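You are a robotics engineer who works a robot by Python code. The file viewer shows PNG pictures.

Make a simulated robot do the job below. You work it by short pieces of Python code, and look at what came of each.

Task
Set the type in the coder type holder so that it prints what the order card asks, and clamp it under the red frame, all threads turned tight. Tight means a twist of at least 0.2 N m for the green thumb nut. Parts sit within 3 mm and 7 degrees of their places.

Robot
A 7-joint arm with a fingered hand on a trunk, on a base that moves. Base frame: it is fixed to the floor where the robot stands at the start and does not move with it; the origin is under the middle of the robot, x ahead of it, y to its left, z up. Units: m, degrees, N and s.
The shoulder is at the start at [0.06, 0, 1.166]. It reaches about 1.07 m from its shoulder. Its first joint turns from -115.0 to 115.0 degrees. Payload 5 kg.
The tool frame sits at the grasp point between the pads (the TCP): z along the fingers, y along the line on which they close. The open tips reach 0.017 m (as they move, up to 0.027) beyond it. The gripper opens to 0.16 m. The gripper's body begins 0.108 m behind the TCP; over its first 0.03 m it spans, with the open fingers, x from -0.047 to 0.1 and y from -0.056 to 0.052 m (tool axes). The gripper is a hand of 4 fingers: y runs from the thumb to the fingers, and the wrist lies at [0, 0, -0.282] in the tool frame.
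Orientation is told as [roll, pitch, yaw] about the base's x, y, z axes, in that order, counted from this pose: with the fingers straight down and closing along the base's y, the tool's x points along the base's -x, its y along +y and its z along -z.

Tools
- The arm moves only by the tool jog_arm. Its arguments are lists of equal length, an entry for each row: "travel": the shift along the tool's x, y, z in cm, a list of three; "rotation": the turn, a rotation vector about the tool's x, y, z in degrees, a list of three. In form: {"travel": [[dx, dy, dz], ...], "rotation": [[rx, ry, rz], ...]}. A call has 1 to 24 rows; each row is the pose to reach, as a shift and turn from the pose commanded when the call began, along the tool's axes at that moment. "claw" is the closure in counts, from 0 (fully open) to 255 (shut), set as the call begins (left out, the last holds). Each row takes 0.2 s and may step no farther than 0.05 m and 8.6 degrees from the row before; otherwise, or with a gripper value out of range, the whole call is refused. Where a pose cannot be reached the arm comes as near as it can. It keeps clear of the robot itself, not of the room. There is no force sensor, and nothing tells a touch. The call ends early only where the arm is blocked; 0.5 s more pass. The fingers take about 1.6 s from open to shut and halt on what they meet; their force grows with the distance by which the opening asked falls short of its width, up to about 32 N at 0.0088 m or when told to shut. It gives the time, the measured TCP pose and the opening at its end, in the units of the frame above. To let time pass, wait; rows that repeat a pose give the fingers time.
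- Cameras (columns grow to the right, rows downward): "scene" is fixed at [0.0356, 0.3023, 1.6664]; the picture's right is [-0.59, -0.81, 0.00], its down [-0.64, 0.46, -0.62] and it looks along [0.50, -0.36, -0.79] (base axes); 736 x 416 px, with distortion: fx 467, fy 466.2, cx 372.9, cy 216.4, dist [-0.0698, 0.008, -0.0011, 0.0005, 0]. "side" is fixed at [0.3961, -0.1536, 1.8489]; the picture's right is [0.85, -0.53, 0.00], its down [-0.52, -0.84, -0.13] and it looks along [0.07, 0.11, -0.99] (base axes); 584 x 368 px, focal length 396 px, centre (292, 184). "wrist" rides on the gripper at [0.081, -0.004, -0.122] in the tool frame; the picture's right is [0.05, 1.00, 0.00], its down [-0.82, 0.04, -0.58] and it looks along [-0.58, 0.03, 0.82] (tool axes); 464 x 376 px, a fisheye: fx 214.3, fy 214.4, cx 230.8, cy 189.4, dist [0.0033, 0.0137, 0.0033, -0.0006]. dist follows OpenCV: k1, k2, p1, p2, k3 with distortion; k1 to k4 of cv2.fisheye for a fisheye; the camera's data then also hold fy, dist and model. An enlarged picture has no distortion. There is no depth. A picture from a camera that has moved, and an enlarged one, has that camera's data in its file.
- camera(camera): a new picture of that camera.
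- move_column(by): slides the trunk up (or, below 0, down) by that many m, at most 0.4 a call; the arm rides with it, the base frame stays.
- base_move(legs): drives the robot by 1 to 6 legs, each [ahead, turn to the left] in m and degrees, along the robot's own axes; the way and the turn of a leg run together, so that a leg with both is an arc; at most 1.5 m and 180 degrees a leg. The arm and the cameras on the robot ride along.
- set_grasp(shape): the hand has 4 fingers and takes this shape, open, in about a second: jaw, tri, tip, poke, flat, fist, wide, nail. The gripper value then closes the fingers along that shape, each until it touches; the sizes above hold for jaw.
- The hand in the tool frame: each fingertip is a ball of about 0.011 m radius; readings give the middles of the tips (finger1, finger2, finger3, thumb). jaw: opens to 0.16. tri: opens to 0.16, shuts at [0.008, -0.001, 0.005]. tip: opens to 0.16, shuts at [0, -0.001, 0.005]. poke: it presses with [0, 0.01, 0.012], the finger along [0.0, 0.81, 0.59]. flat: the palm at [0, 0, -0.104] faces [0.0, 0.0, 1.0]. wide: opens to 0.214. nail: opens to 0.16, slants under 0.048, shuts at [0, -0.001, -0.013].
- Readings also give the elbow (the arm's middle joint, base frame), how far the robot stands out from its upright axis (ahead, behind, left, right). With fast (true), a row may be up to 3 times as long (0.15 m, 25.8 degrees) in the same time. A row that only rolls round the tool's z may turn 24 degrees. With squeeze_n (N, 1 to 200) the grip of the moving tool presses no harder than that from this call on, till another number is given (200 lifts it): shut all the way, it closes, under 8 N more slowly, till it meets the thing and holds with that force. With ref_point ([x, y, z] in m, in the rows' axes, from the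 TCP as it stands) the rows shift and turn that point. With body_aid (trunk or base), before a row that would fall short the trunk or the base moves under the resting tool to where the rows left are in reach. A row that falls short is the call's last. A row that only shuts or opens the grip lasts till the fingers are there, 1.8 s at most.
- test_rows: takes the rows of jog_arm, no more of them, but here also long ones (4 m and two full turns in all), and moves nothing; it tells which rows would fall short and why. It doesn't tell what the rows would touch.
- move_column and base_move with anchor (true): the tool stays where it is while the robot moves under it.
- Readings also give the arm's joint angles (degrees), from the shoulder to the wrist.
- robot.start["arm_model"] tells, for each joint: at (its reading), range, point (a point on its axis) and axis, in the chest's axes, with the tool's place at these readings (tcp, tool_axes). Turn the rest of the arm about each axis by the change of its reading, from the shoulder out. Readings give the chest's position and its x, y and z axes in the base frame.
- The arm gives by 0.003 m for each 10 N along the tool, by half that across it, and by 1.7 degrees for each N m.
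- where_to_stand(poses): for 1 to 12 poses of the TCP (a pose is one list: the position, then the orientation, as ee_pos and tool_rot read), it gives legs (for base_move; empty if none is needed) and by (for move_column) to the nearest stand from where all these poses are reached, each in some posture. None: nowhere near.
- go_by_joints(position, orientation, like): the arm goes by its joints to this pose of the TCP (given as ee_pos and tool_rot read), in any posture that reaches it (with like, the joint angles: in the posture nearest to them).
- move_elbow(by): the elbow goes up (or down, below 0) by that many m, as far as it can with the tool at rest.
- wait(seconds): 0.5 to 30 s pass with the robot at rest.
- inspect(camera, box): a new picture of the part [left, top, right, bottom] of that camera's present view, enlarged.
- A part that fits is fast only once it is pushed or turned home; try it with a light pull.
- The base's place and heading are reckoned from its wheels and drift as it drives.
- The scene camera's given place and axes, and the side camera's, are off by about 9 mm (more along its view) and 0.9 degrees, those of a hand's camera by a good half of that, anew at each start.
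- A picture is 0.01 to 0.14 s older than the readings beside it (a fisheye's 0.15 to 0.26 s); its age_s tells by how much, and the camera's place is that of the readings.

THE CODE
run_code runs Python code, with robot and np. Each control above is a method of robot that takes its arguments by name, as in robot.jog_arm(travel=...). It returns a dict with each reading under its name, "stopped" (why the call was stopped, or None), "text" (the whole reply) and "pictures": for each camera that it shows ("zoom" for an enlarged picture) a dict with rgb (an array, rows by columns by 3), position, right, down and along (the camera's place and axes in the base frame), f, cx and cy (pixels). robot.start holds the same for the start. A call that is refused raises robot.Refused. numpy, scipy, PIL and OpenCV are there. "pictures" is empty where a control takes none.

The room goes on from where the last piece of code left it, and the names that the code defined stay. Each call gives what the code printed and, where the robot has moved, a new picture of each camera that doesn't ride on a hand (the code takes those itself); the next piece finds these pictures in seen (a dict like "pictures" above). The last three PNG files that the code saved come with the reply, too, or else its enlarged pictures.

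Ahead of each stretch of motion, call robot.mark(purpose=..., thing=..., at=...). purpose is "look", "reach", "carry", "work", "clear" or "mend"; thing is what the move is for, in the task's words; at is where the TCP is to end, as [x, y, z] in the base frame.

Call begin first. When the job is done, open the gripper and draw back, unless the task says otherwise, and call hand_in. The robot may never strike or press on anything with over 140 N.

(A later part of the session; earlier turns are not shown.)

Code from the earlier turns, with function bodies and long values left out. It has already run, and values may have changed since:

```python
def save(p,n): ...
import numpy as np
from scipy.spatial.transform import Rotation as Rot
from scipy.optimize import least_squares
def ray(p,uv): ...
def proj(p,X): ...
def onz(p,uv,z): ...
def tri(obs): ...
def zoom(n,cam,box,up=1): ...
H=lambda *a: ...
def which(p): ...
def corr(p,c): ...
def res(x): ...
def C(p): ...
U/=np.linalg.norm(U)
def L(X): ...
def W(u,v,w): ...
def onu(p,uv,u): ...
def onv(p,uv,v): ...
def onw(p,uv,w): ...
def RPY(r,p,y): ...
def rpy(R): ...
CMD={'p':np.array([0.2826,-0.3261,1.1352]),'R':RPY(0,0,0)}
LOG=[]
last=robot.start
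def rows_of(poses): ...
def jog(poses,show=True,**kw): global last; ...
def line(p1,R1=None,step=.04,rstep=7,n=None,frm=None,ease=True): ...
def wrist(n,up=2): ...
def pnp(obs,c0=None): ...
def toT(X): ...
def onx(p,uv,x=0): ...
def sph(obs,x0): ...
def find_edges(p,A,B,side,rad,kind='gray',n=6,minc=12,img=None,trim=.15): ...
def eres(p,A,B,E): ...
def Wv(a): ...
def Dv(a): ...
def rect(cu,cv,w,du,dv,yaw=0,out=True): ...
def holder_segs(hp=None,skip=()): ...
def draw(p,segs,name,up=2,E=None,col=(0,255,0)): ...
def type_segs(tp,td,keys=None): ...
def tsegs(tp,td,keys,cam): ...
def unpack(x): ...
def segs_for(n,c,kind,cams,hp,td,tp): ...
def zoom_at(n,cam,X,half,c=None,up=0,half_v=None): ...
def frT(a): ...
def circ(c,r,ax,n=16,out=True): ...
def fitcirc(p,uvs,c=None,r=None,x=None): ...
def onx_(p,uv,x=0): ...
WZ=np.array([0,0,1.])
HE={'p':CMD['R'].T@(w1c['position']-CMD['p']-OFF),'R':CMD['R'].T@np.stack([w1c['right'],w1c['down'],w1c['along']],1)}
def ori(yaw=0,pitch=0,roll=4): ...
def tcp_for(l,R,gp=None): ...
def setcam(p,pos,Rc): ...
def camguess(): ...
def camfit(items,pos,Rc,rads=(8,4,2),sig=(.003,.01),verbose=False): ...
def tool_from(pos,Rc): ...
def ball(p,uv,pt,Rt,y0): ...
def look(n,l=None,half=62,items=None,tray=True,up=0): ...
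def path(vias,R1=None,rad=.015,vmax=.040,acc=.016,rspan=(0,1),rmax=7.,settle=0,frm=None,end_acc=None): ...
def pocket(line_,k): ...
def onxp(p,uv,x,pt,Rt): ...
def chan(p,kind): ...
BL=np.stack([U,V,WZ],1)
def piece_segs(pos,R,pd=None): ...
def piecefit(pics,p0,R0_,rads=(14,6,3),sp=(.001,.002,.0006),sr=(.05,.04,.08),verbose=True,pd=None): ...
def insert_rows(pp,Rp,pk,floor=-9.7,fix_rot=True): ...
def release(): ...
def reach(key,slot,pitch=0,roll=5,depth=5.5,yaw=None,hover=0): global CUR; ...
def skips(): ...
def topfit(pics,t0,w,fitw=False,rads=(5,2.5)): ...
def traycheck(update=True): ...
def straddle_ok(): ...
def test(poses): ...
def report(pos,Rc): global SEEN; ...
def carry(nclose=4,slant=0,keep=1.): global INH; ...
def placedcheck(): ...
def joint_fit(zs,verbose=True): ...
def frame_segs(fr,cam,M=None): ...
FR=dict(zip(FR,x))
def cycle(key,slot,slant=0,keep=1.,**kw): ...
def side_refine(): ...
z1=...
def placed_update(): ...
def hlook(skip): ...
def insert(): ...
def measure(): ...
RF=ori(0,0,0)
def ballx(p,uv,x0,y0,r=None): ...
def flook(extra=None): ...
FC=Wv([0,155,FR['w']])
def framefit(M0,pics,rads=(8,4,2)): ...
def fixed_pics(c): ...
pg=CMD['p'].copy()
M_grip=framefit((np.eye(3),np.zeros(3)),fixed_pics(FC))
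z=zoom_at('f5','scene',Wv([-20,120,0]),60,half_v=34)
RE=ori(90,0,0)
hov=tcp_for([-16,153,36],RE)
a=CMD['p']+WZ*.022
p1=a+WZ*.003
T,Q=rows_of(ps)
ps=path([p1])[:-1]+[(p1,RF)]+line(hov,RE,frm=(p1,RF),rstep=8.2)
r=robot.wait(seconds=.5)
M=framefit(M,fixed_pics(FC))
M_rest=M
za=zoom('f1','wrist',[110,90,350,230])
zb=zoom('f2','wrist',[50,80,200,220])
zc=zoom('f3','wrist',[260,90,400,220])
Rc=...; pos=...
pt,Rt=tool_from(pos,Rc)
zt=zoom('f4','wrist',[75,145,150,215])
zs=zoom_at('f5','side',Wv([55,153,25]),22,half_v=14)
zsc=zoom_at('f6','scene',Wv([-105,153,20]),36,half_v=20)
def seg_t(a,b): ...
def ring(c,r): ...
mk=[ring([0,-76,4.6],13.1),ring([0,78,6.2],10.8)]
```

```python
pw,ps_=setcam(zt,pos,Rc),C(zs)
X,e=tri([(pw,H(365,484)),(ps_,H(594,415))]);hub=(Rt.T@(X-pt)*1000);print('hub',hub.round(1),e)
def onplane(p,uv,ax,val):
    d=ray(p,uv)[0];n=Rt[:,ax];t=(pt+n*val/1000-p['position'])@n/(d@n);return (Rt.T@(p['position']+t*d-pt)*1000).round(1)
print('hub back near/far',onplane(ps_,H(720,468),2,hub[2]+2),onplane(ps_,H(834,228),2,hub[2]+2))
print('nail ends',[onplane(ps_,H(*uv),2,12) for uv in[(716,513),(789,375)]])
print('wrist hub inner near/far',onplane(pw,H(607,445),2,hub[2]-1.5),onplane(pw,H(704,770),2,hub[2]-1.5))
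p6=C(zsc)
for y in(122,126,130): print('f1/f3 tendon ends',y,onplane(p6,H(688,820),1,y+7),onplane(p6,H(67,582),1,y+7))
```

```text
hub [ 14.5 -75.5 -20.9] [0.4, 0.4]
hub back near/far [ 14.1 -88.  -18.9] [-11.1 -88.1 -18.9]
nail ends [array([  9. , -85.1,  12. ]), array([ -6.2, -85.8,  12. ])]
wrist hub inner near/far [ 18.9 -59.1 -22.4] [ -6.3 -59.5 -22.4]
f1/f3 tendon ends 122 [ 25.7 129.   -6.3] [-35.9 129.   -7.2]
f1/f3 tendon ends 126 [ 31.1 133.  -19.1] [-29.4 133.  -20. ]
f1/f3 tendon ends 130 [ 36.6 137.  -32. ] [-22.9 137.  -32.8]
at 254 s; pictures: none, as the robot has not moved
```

```python
print('thumb',ballx(pw,np.array([(640,285),(700,315),(760,365),(795,420),(798,480),(780,540)])/2,1.6,-75))
sh=np.array([1.7,2.43,-1.8])/1000
HE['p']=HE['p']-sh;GP=np.array([0,-.1,5.2])/1000;OFF=Dv([-2.2,-3.95,1.5])/1000
report(pos,Rc)
TIP=np.array([0,0,17.])/1000
def tip_for(l,R): return tcp_for(l,R,TIP)
g=tip_for([-20.3,152.85,-5.85+.6],RE)
robot.mark(purpose='reach',thing='red frame',at=g.tolist())
r=jog(path([g],end_acc=.004))
r=jog([(g,RE)],claw=255,squeeze_n=8);print(r['fingertips'])
r=jog([(g-WZ*.0005,RE),(g-WZ*.001,RE),(g-WZ*.001,RE)]);print(r['fingertips'])
M=framefit(M_rest,fixed_pics(FC))
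pos,Rc=camguess();za=zoom('f1','wrist',[110,110,350,230],2)
pos,Rc=camfit([(za,lambda c:frame_segs(FR,c,M),'red')],pos,Rc,rads=(14,6,2),verbose=True);report(pos,Rc);wrist('w2')
zoom_at('f5','side',Wv([40,153,8]),22,half_v=14,up=2);
```

```text
thumb (array([-75.6,   1.4,  13.4]), array([ 61.1, 155.5,  23.9]))
pinch at [-16.78 155.71  22.1 ] seen-cmd [-2.38 -3.79  1.6 ] rot [-0.09  0.16 -0.23]
t 255.2 stop None L [-16.7 157.6  11.1] err [1.4 0.8 0.9] rot [-0.2  0.  -0.2] w 0.1285 j [-22.7, 29.8, -3.5, 99.2, -14.0, 59.6, -121.1]
t 257.1 stop None L [-18.3 156.1  11.4] err [-0.2 -0.7  1.2] rot [-0.2  0.  -0.2] w 0.0952 j [-22.7, 29.8, -3.5, 99.3, -14.0, 59.6, -121.1]
[[0.0304, 0.125, -0.0152], [-0.0006, 0.0507, 0.0055], [-0.0299, 0.1239, -0.0143], [-0.0004, -0.0724, 0.0043]]
t 258.2 stop None L [-18.  156.4  11.1] err [ 0.1 -0.4  1.9] rot [ 0.1  0.  -0.2] w 0.0804 j [-22.5, 29.9, -3.4, 99.2, -13.9, 59.7, -121.3]
[[0.0304, 0.125, -0.0152], [0.0006, 0.0398, 0.0057], [-0.0299, 0.1239, -0.0143], [-0.0004, -0.0724, 0.0043]]
frame centre [ -0.31 153.    -5.93] rot [0.09 0.02 0.04] holes [array([-122.3,  152.9,   -5.9]), array([121.7, 153.1,  -6. ])] n [87, 53, 65, 126] med 0.15
camfit n 182 inl 127 med 0.27
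pinch at [-20.14 153.43   7.46] seen-cmd [-2.14 -3.37  3.41] rot [-0.46  0.29 -0.27]
at 260 s; pictures: scene, side, f1.png, w2.png, f5.png
```

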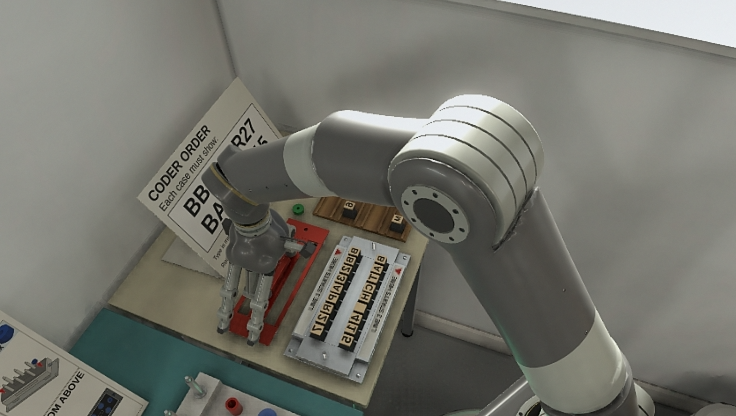

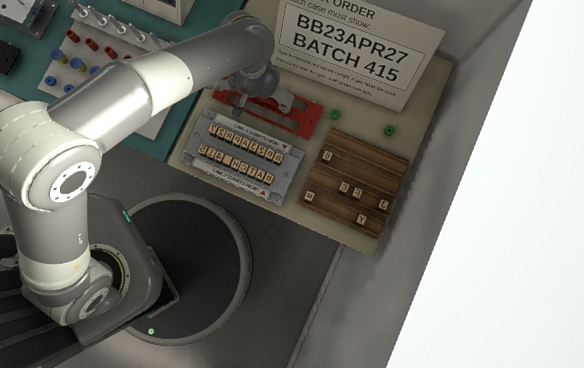

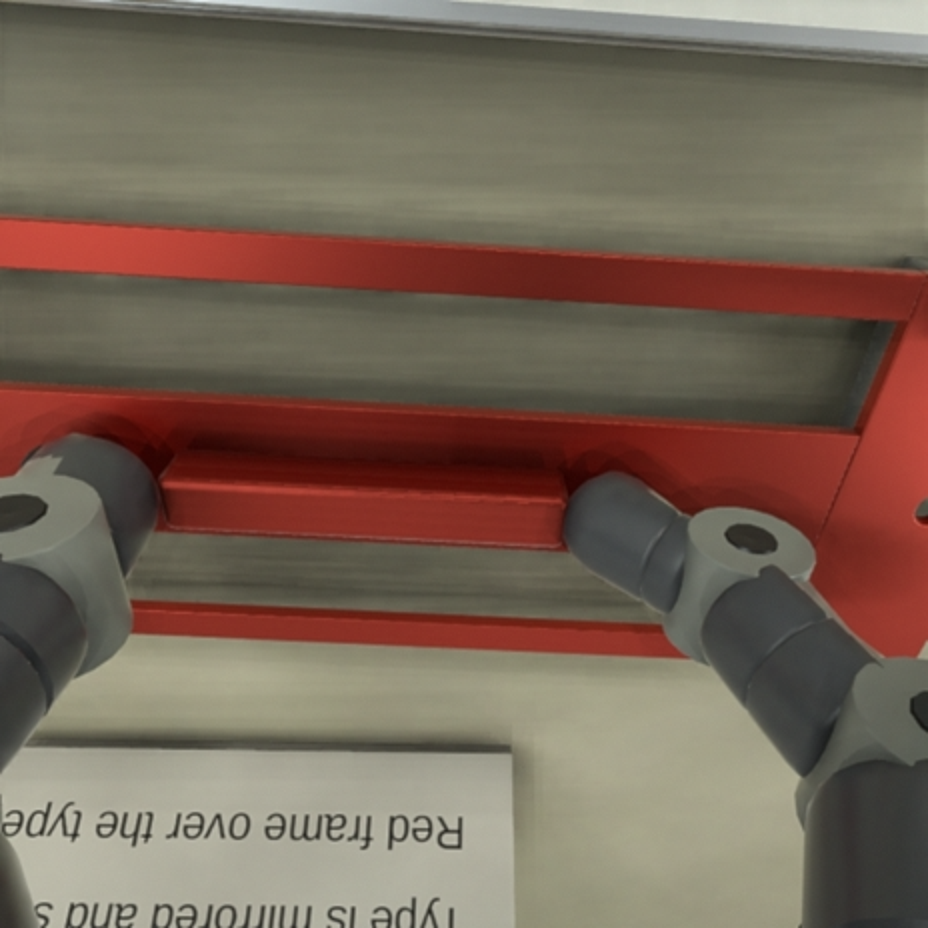

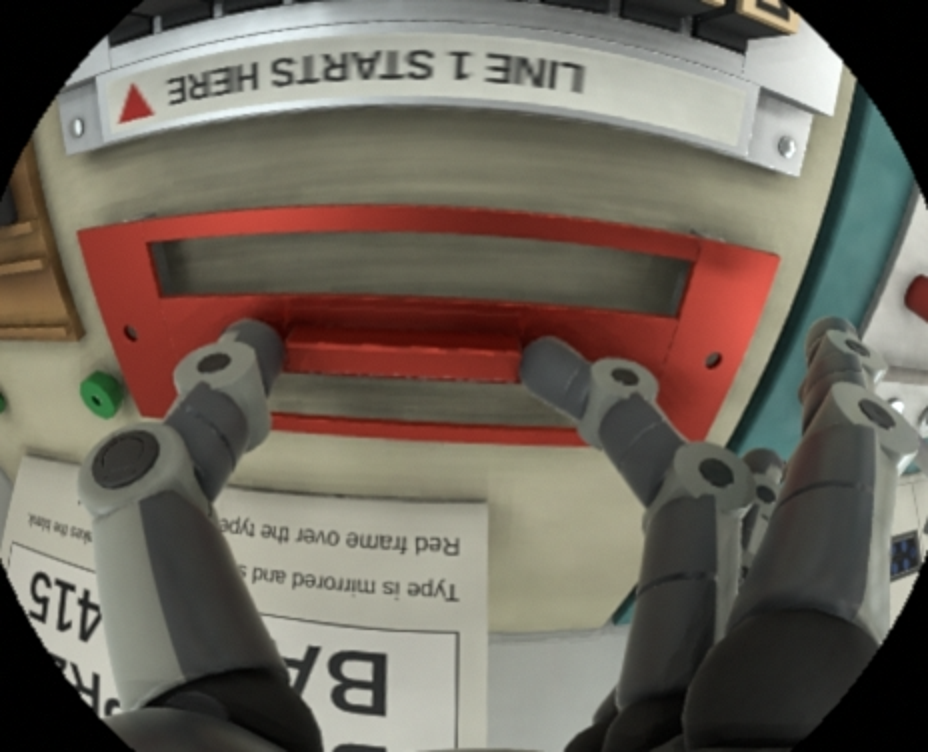

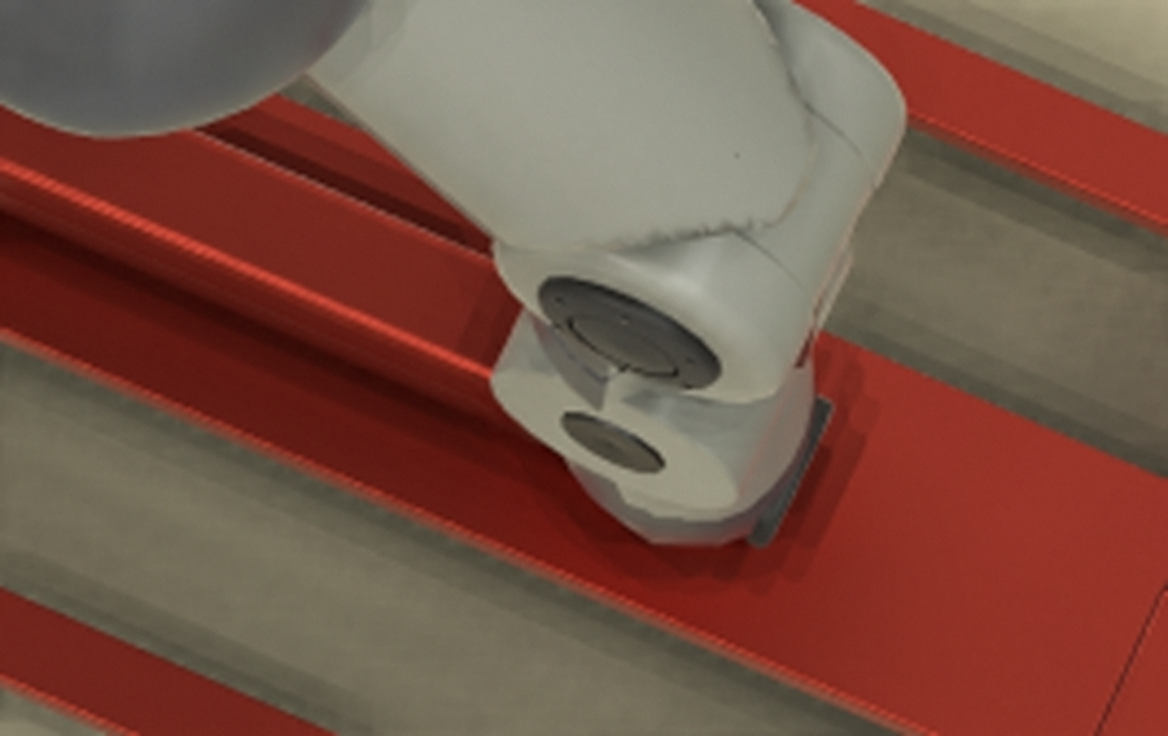

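```python
def frlook(M,items2=None):
    pos,Rc=camguess();zs=[zoom('f1','wrist',[110,90,350,230]),zoom('f2','wrist',[50,80,200,220]),zoom('f3','wrist',[260,90,400,220])]
    pos,Rc=camfit([(q,lambda c:frame_segs(FR,c,M),'red') for q in zs],pos,Rc,rads=(10,5,2),verbose=True);report(pos,Rc);return pos,Rc
pos,Rc=frlook(M);pt,Rt=tool_from(pos,Rc)
zoom('d1','wrist',[105,145,165,205],2);zoom('d2','wrist',[245,150,305,210],2);zoom_at('d3','scene',Wv([-50,153,5]),22,half_v=13,up=2);
```

```text
camfit n 359 inl 247 med 0.16
pinch at [-20.11 153.61   6.59] seen-cmd [-2.11 -3.19  2.54] rot [ 0.21  0.33 -0.2 ]
at 260 s; pictures: d1.png, d2.png, d3.png
```

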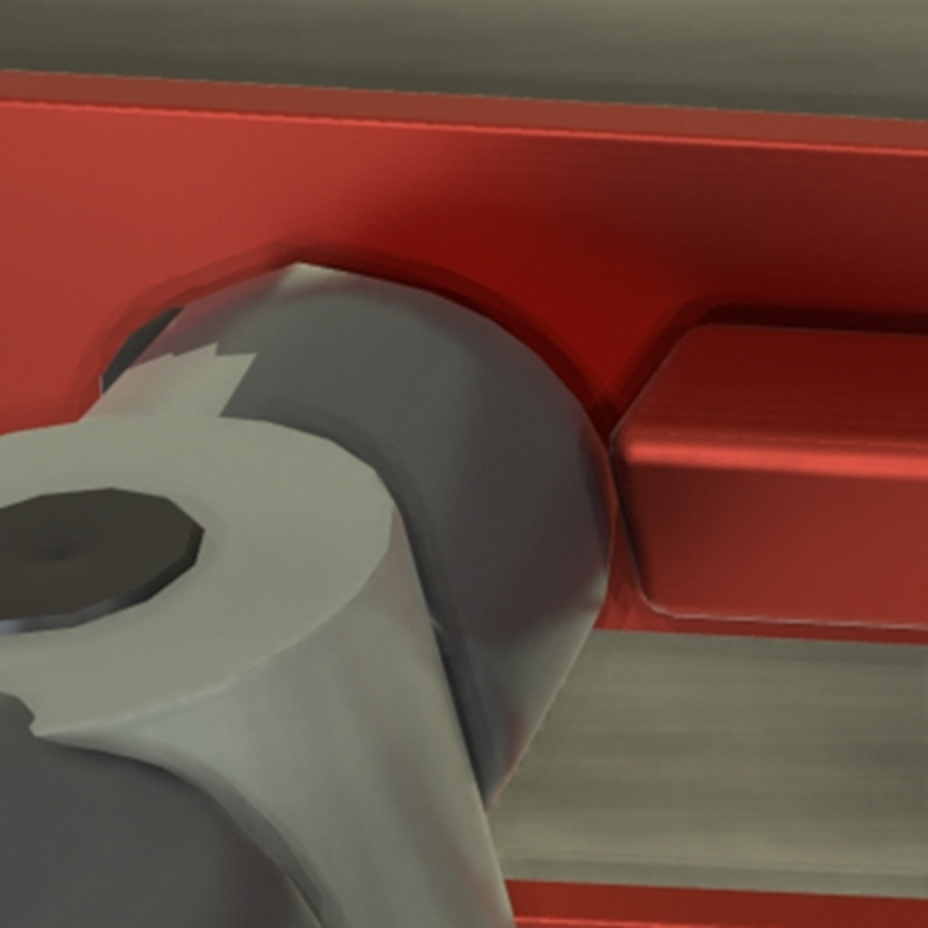

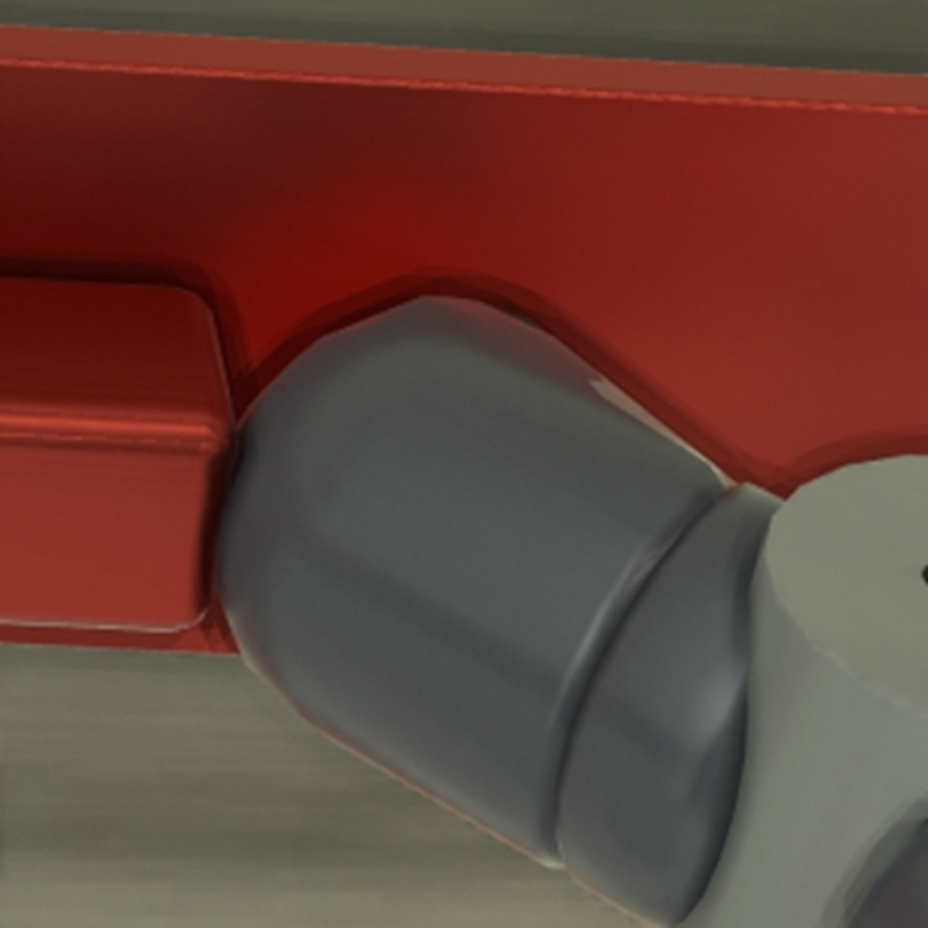

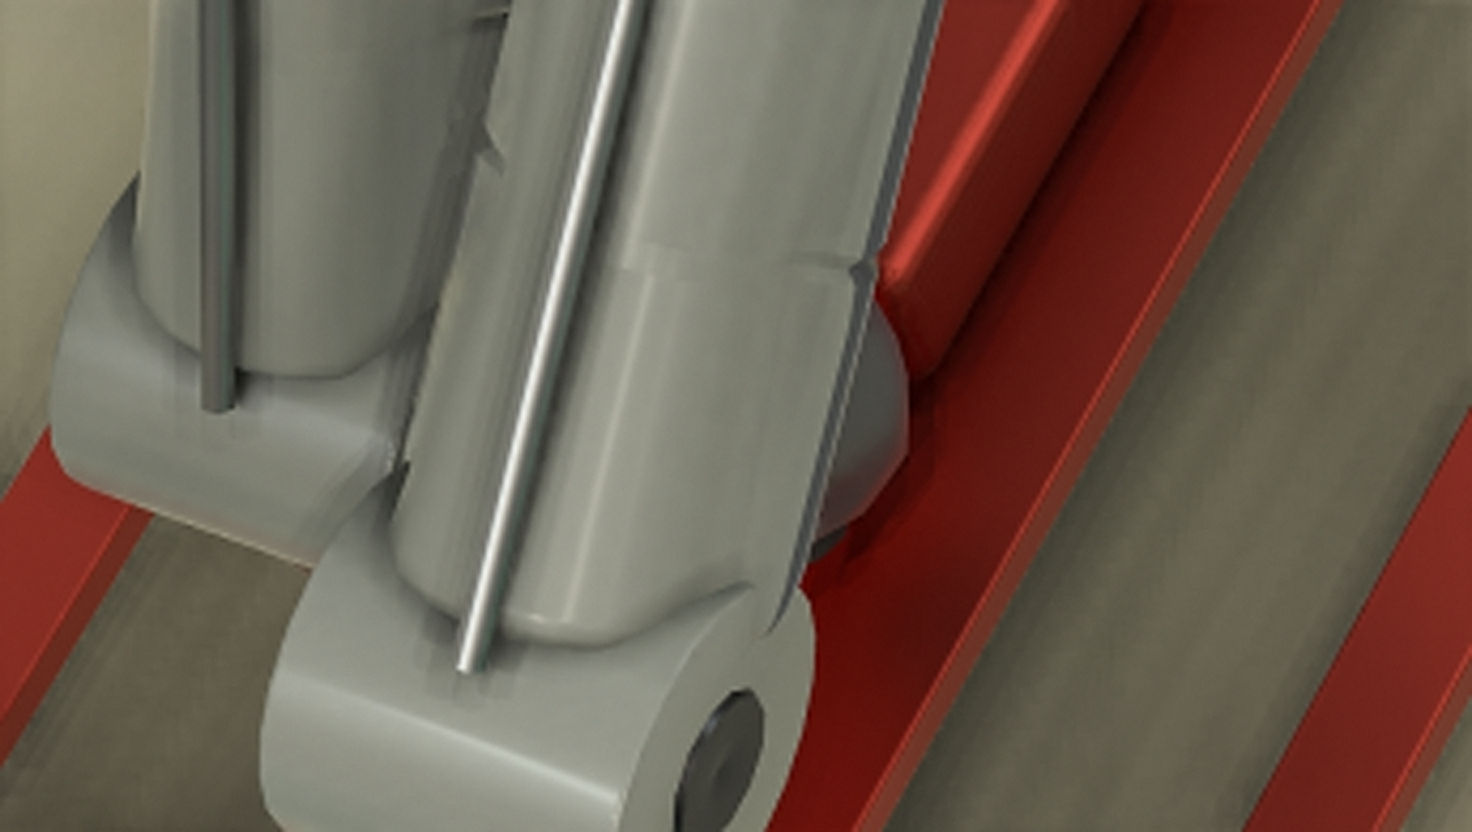

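```python
import inspect as _i
print(CMD)
print(M)
r=robot.camera(camera='wrist')
print(r['text'])
```

```text
{'p': array([0.5141, 0.1892, 0.8923]), 'R': array([[-0.8324, -0.5541,  0.    ],
       [-0.5541,  0.8324,  0.    ],
       [ 0.    ,  0.    , -1.    ]])}
(array([[ 1.    , -0.0007, -0.0012],
       [ 0.0007,  1.    , -0.0012],
       [ 0.0012,  0.0012,  1.    ]]), array([-0.0007, -0.0001, -0.0006]))
taken
at 260 s; pictures: none, as the robot has not moved
```

```python
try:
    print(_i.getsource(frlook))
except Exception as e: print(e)
w=wrist('w_p1')
print(type(w))
z1=zoom_at('s_p1','scene',Wv([0,153,10]),0.09)
z2=zoom_at('d_p1','side',Wv([0,153,10]),0.09)
print(type(z1))
print(FC, FR if 'FR' in globals() else None)
```

```text
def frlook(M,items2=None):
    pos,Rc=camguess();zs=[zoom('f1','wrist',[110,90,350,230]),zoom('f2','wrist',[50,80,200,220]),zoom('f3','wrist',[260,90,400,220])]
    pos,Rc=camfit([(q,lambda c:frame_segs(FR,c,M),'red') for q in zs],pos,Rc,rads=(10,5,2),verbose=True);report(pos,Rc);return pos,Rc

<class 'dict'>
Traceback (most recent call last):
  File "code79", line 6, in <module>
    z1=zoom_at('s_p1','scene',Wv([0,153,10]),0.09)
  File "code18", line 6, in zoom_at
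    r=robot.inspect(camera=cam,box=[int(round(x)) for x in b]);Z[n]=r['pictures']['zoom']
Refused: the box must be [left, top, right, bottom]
at 260 s; pictures: w_p1.png
```

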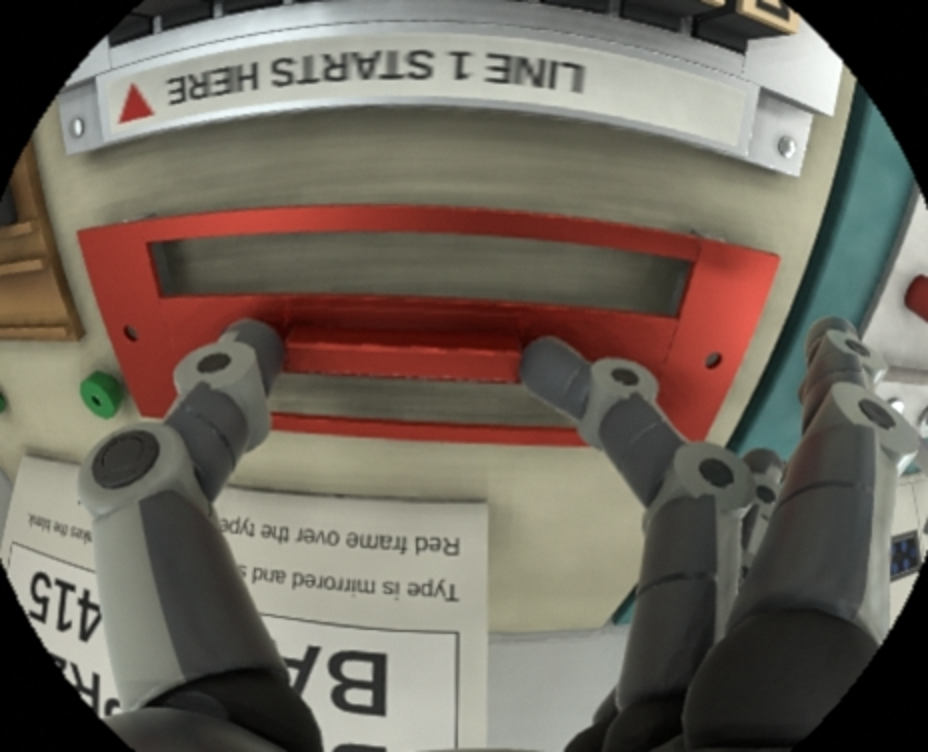

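```python
z1=zoom_at('s_p1','scene',Wv([0,153,10]),55)
z2=zoom_at('d_p1','side',Wv([0,153,10]),55)
z3=zoom('w_p2','wrist',[100,140,320,220])
```

```text
at 260 s; pictures: w_p2.png
```

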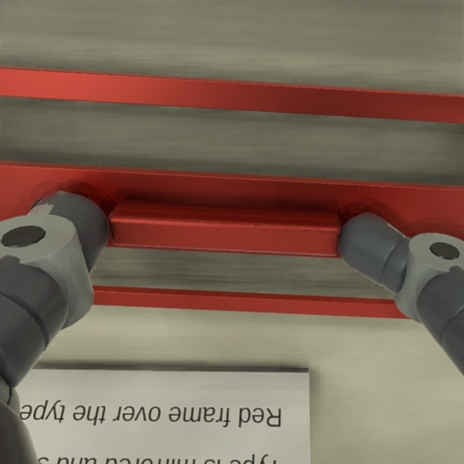

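```python
z1=zoom_at('s_p1','scene',Wv([0,153,10]),60,up=1.5)
z2=zoom_at('d_p1','side',Wv([0,153,10]),60,up=1.5)
r=last
print({k:v for k,v in r.items() if k not in('pictures','text')})
```

```text
{'stopped': None, 'clock': 258.2, 'ee_pos': [0.5138, 0.1889, 0.8942], 'tool_rot': [0.1, 0.0, 33.5], 'gripper_width': 0.0804, 'shape': 'tip', 'fingertips': [[0.0304, 0.125, -0.0152], [0.0006, 0.0398, 0.0057], [-0.0299, 0.1239, -0.0143], [-0.0004, -0.0724, 0.0043]], 'joint angles': [-22.5, 29.9, -3.4, 99.2, -13.9, 59.7, -121.3], 'elbow': [0.2032, 0.0837, 1.3934], "joints allow a turn about the tool's z of": [360.0, -80.0], 'trunk travel left (down, up)': [-0.685, 0.305], 'robot x, y, heading': [-0.0697, 0.0015, 0.1], 'stands out': [0.651, 0.302, 0.345, 0.345], 'chest position': [-0.0692, 0.0002, 1.0767], 'chest axes': [[1.0, -0.0003, 0.0001], [0.0003, 1.0, -0.0001], [-0.0001, 0.0001, 1.0]]}
at 260 s; pictures: s_p1.png, d_p1.png
```

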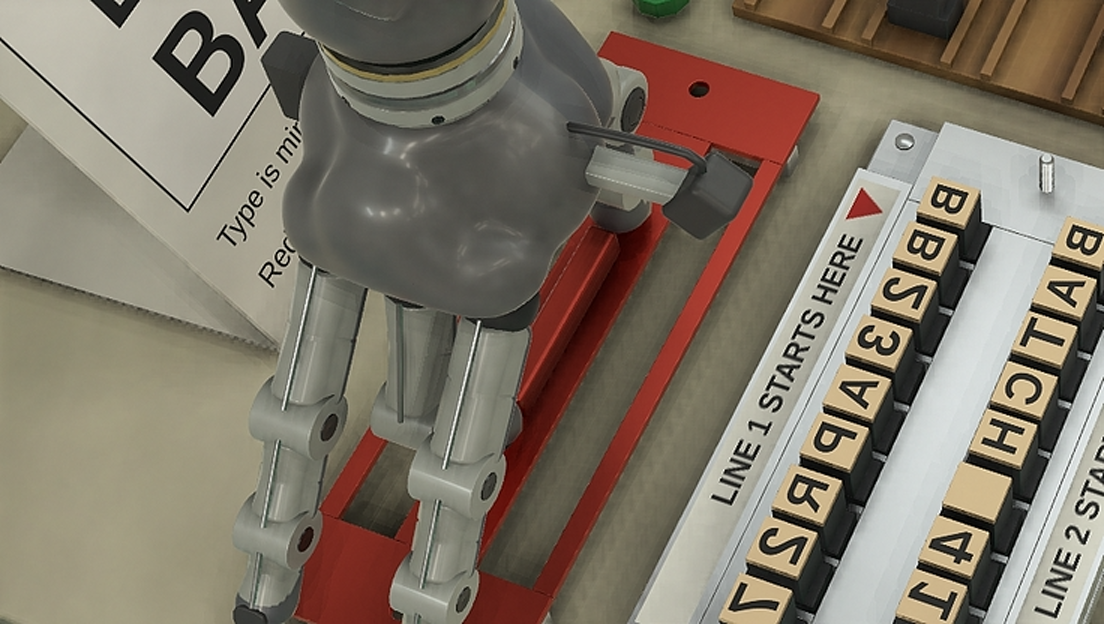

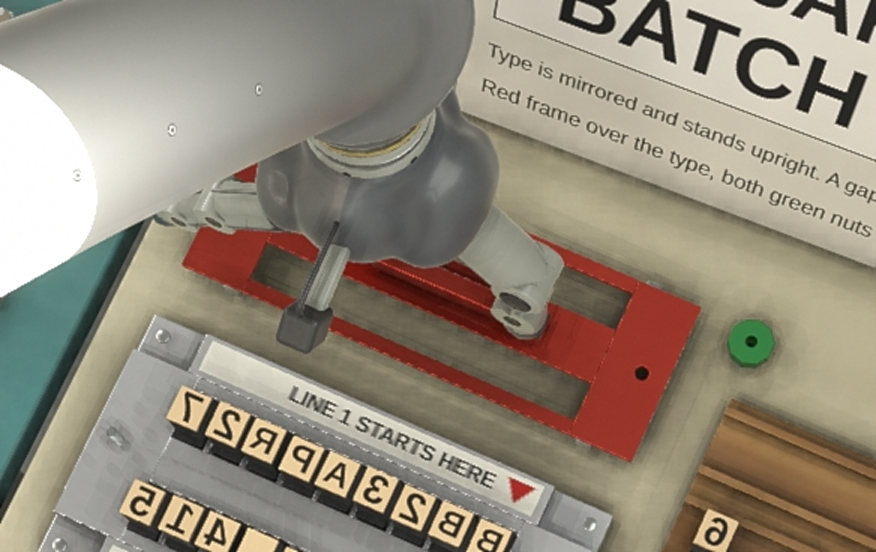

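```python
r=robot.wait(seconds=0.5)
print({k:v for k,v in r.items() if k not in('pictures','text')})
print(L(r['ee_pos']),L(CMD['p']))
for p_,R_,d in LOG[-8:]:
    print(d['clock'],L(p_).round(1),L(d['ee_pos']).round(1),d['gripper_width'],d['fingertips'],d['shape'])
```

```text
{'stopped': None, 'clock': 260.0, 'ee_pos': [0.5139, 0.1889, 0.8933], 'tool_rot': [0.1, -0.1, 33.5], 'gripper_width': 0.0695, 'shape': 'tip', 'fingertips': [[0.0301, 0.1145, -0.0071], [-0.0005, 0.0309, 0.0065], [-0.0303, 0.115, -0.0073], [-0.0004, -0.0669, 0.0042]], 'joint angles': [-22.3, 29.9, -3.3, 99.1, -13.7, 59.7, -121.5], 'elbow': [0.1998, 0.0857, 1.3896], 'trunk travel left (down, up)': [-0.685, 0.305], 'robot x, y, heading': [-0.0697, 0.0015, 0.1], 'stands out': [0.651, 0.302, 0.345, 0.345], 'chest position': [-0.0691, 0.0001, 1.0767], 'chest axes': [[1.0, -0.0005, 0.0], [0.0005, 1.0, 0.0001], [0.0, -0.0001, 1.0]]}
[-17.958  156.4631  10.2313] [-18.1  156.8    9.25]
243.2 [  0.  160.4   1.4] [  0.7 160.7   2.2] 0.089 [[0.0298, 0.0534, 0.0058], [-0.0002, 0.0539, 0.0057], [-0.0296, 0.0545, 0.0061], [0.0003, -0.0599, 0.0044]] jaw
244.5 [  0.  160.4  11.4] [  0.8 158.8  13.7] 0.0672 [[0.0289, 0.043, 0.0056], [0.0, 0.0444, 0.0058], [-0.0295, 0.0425, 0.0065], [0.0005, -0.047, 0.0039]] jaw
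247.5 [  0.  160.4  11.4] [  0.7 158.8  13.6] 0.0337 [[0.0299, 0.0272, 0.0061], [0.0005, 0.026, 0.0069], [-0.0306, 0.0269, 0.0061], [0.0004, -0.0289, 0.0038]] jaw
251.5 [-14.  159.5  41.7] [-12.6 159.   42.8] 0.0328 [[0.0299, 0.0272, 0.0061], [-0.0007, 0.0257, 0.0059], [-0.0306, 0.0269, 0.0061], [0.0002, -0.0281, 0.004]] jaw
253.7 [-14.5 159.5  25.7] [-14.1 159.3  27. ] 0.126 [[0.03, 0.1221, -0.0131], [0.0, 0.0656, 0.008], [-0.0303, 0.1233, -0.0129], [0.0012, -0.0726, 0.0052]] tip
255.2 [-18.1 156.8  10.3] [-16.7 157.6  11.1] 0.1285 [[0.0304, 0.125, -0.0152], [0.0003, 0.0744, 0.0062], [-0.0299, 0.1239, -0.0143], [0.0001, -0.0765, 0.0044]] tip
257.1 [-18.1 156.8  10.3] [-18.3 156.1  11.4] 0.0952 [[0.0304, 0.125, -0.0152], [-0.0006, 0.0507, 0.0055], [-0.0299, 0.1239, -0.0143], [-0.0004, -0.0724, 0.0043]] tip
258.2 [-18.1 156.8   9.3] [-18.  156.4  11.1] 0.0804 [[0.0304, 0.125, -0.0152], [0.0006, 0.0398, 0.0057], [-0.0299, 0.1239, -0.0143], [-0.0004, -0.0724, 0.0043]] tip
at 260 s; pictures: scene, side
```

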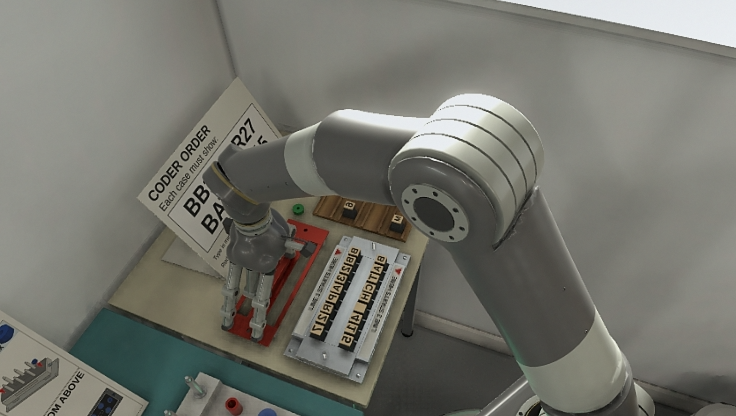

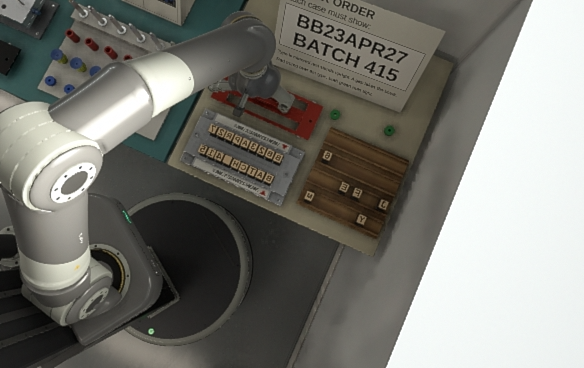

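```python
w=wrist('w_p3')
z3=zoom('w_p4','wrist',[100,140,200,220],up=1.5)
z3=zoom('w_p5','wrist',[230,140,330,220],up=1.5)
print(w.keys()); 
```

```text
Traceback (most recent call last):
  File "code83", line 2, in <module>
    z3=zoom('w_p4','wrist',[100,140,200,220],up=1.5)
  File "code4", line 35, in zoom
    if up!=1: im=im.resize((im.width*up,im.height*up),Image.BICUBIC)
                 ~~~~~~~~~^^^^^^^^^^^^^^^^^^^^^^^^^^^^^^^^^^^^^^^^^^
TypeError: 'float' object cannot be interpreted as an integer
at 260 s; pictures: w_p3.png
```

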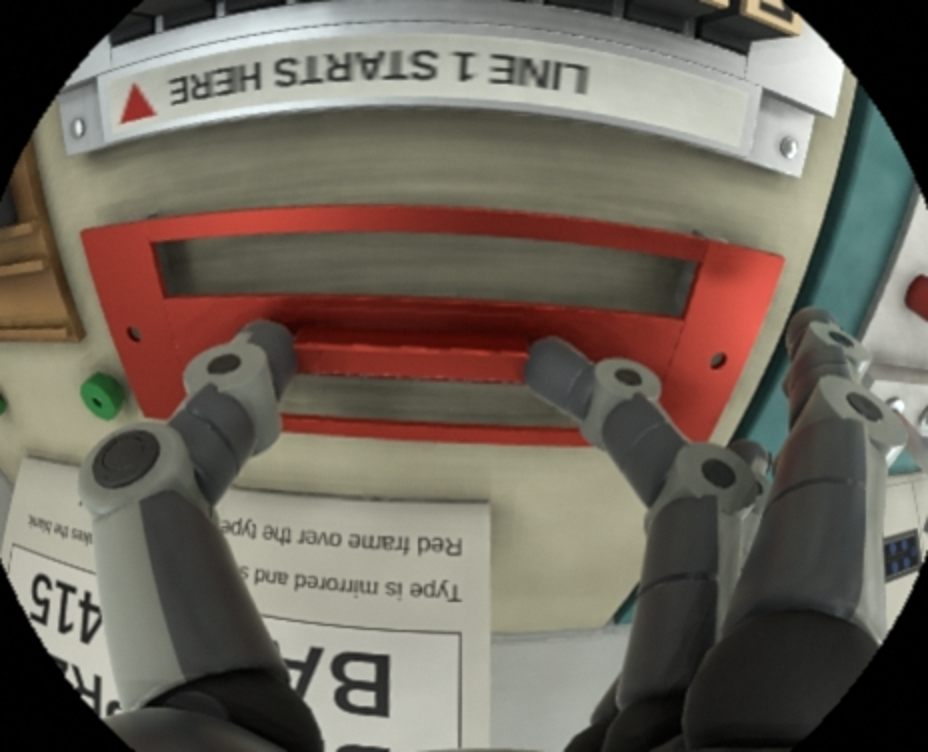

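```python
M=framefit(M,fixed_pics(Wv([0,153,-6])))
pos,Rc=frlook(M)
z4=zoom('w_p4','wrist',[105,140,185,215],up=2)
z5=zoom('w_p5','wrist',[235,140,315,215],up=2)
```

```text
frame centre [ -2.15 152.83  -5.81] rot [ 0.07  0.01 -0.01] holes [array([-124.1,  152.9,   -5.8]), array([119.9, 152.8,  -5.8])] n [86, 51, 66, 124] med 0.15
camfit n 348 inl 249 med 0.16
pinch at [-19.27 153.44   6.53] seen-cmd [-1.27 -3.36  2.48] rot [ 0.19  0.47 -0.25]
at 260 s; pictures: f3.png, w_p4.png, w_p5.png
```

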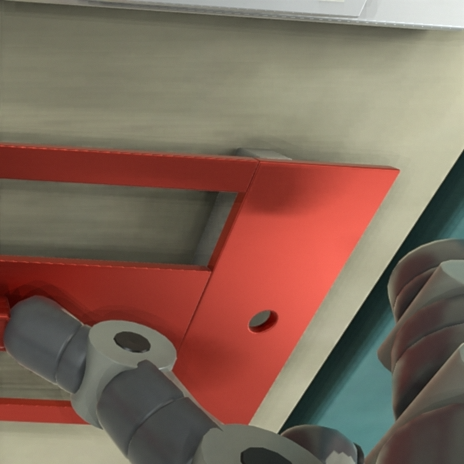

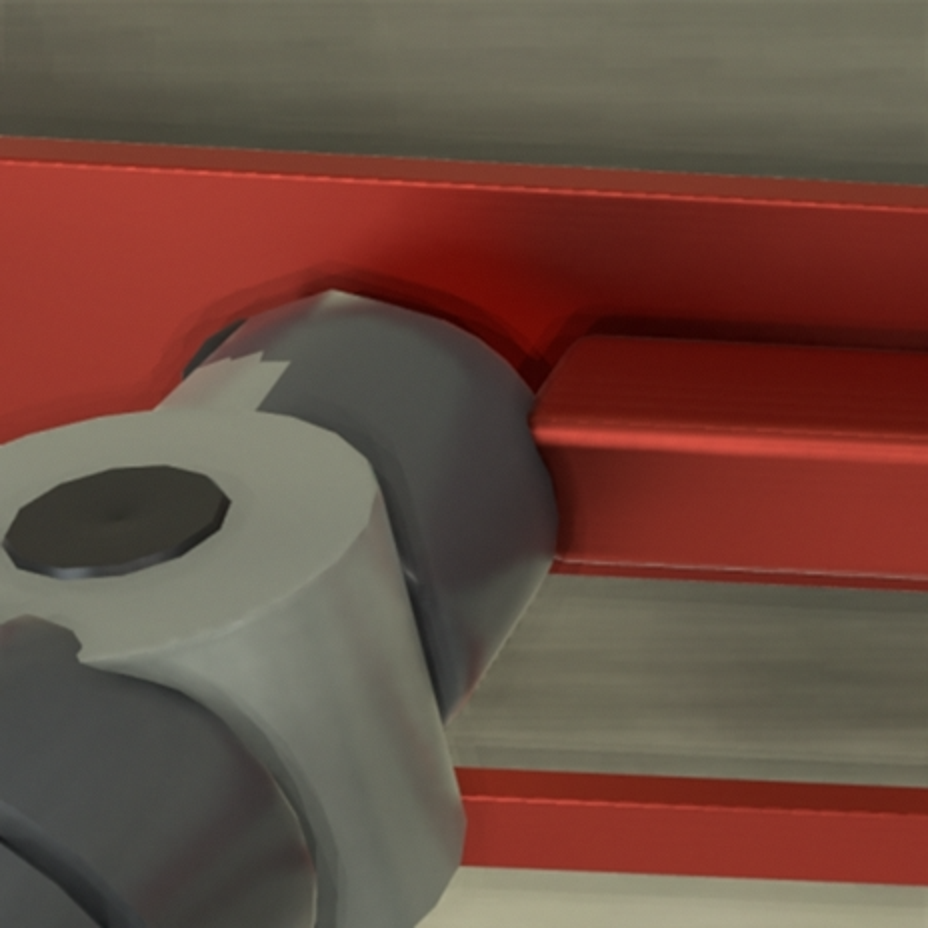

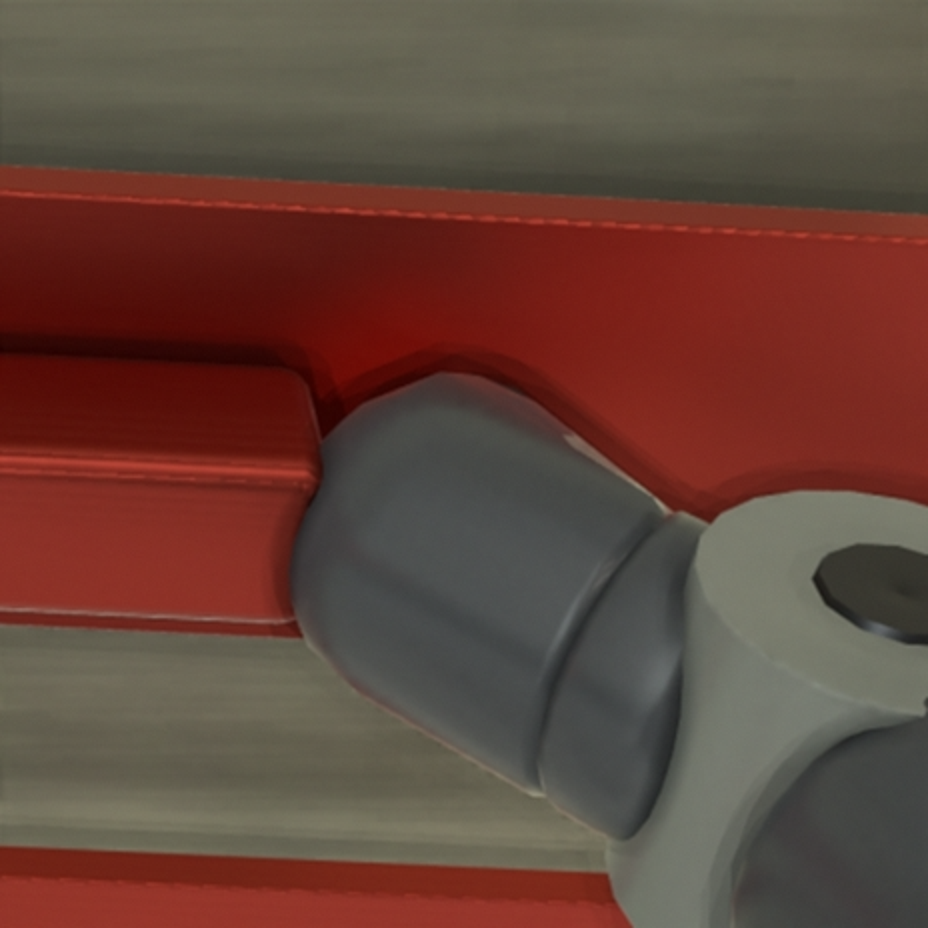

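```python
p0=CMD['p'].copy()
robot.mark(purpose='carry',thing='red frame',at=list((p0+WZ*.011).round(4)))
poses=[(p0,RE)]*4+[(p0+WZ*h,RE) for h in(.002,.005,.008,.010,.011)]
r=jog(poses,claw=255,squeeze_n=18)
print(r['fingertips'])
M1=framefit((M[0],M[1]+WZ*.008),fixed_pics(Wv([0,153,0])))
w=wrist('w_p6')
```

```text
t 262.2 stop None L [-18.5 157.3  22.1] err [-0.4  0.5  1.9] rot [-0.2 -0.1 -0.2] w 0.0685 j [-22.6, 29.0, -3.4, 98.8, -14.6, 61.1, -121.5]
[[0.0299, 0.0948, 0.0044], [-0.0005, 0.0309, 0.0065], [-0.0296, 0.0933, 0.0034], [-0.0006, -0.066, 0.0044]]
frame centre [ -3.5  153.22   4.81] rot [ 0.13 -0.89  0.02] holes [array([-125.5,  153.2,    2.9]), array([118.5, 153.3,   6.7])] n [82, 51, 72, 122] med 0.14
at 262 s; pictures: scene, side, w_p6.png
```

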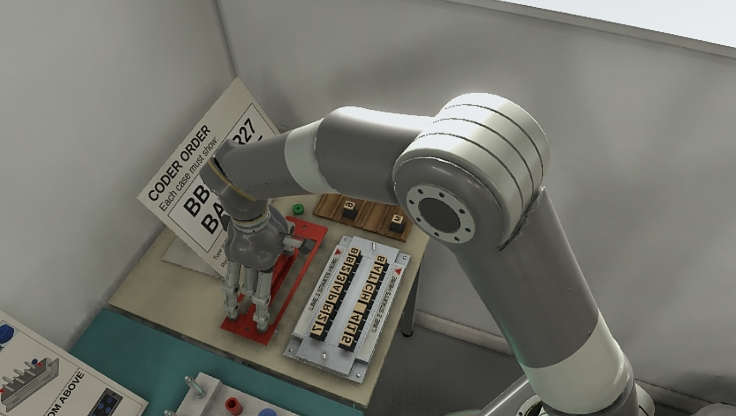

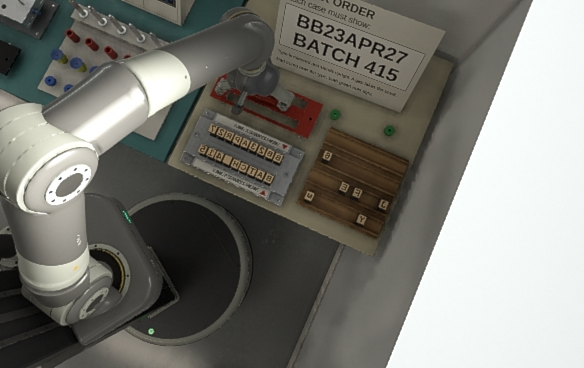

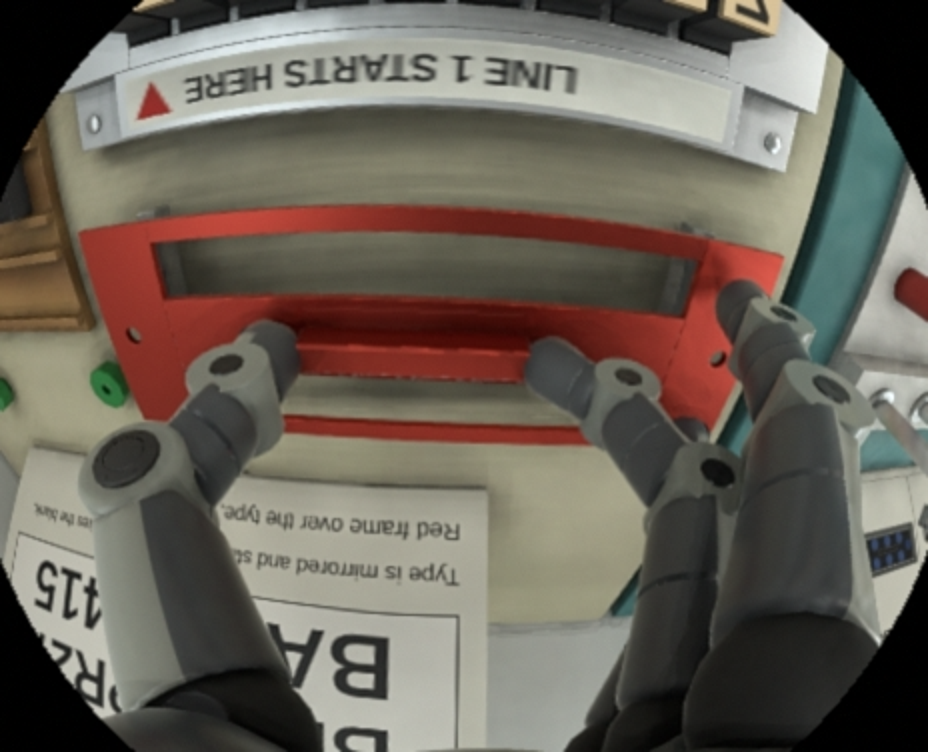

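```python
print(FR,L(FC))
def cmd_for_frame(Mnow,l,rv=(0,0,0)):
    # commanded pose that brings the held frame's centre to l, level
    Rd=Rot.from_rotvec(BL@np.radians(rv)).as_matrix()@Mnow[0].T
    c=Mnow[0]@FC+Mnow[1]
    return Wv(l)+Rd@(CMD['p']-c), Rd@CMD['R']
def frame_pred(Mnow,pR0,pR1):
    Rd=pR1[1]@pR0[1].T
    return Rd@Mnow[0], Rd@(Mnow[1]-pR0[0])+pR1[0]
pR0=(CMD['p'].copy(),CMD['R'].copy())
pe,Re=cmd_for_frame(M1,[0,0,33])
p0=CMD['p'].copy()
top=pe[2]+.009
vias=[np.array([p0[0],p0[1],top]),np.array([pe[0],pe[1],top]),pe]
P=path(vias,Re,rad=.02,vmax=.022,acc=.005)
print(len(P),[L(p).round(0).tolist() for p,R in P]); print(test(P))
```

```text
{'cu': np.float64(0.022316185954902926), 'cv': np.float64(155.00130447770246), 'w': np.float64(-6.137977265418408), 'yaw': np.float64(-0.01653356942677469), 'lu': np.float64(273.701413220924), 'lv': np.float64(95.64718341777021), 'su': np.float64(198.51531832759798), 'sv': np.float64(23.276250435113333), 'sc': np.float64(28.00277049827751), 'th': np.float64(2.06680343620361)} [ -0.    155.     -6.138]
21 [[-18.0, 157.0, 23.0], [-18.0, 157.0, 30.0], [-18.0, 157.0, 39.0], [-18.0, 156.0, 45.0], [-18.0, 154.0, 50.0], [-18.0, 152.0, 53.0], [-18.0, 147.0, 56.0], [-18.0, 142.0, 57.0], [-18.0, 135.0, 58.0], [-17.0, 123.0, 58.0], [-17.0, 106.0, 58.0], [-16.0, 86.0, 58.0], [-16.0, 66.0, 58.0], [-15.0, 48.0, 58.0], [-15.0, 34.0, 58.0], [-15.0, 22.0, 58.0], [-15.0, 13.0, 58.0], [-14.0, 7.0, 57.0], [-14.0, 4.0, 54.0], [-14.0, 4.0, 50.0], [-14.0, 4.0, 49.0]]
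every row is in reach
at 262 s; pictures: scene, side
```

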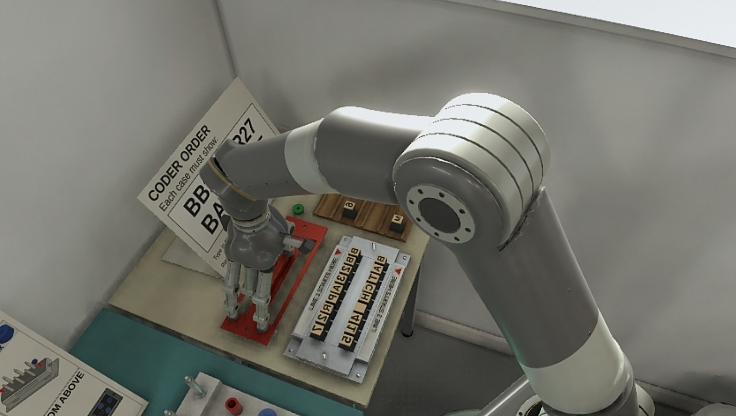

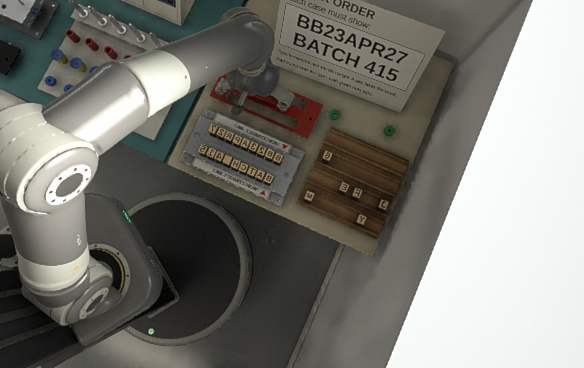

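```python
robot.mark(purpose='carry',thing='red frame',at=list(cmd_for_frame(M1,[0,0,7])[0].round(4)))
r=jog(P)
print(r['fingertips'])
Mp=frame_pred(M1,pR0,(CMD['p'],CMD['R']))
M2=framefit(Mp,fixed_pics(Wv([0,0,30])))
w=wrist('w_p7')
```

```text
t 266.6 stop None L [-13.8   3.9  50.3] err [0.5 0.3 1.7] rot [-0.2  0.4 -0. ] w 0.0685 j [-17.6, 8.8, -3.9, 123.9, -13.3, 55.8, -125.8]
[[0.0299, 0.0948, 0.0044], [-0.0005, 0.0309, 0.0065], [-0.0296, 0.0933, 0.0034], [-0.0006, -0.066, 0.0044]]
frame centre [-0.23 -0.23 33.16] rot [-0.23 -0.02  0.11] holes [array([-122.2,   -0.5,   33.1]), array([121.8,  -0. ,  33.2])] n [67, 45, 45, 126] med 0.16
at 267 s; pictures: scene, side, w_p7.png
```

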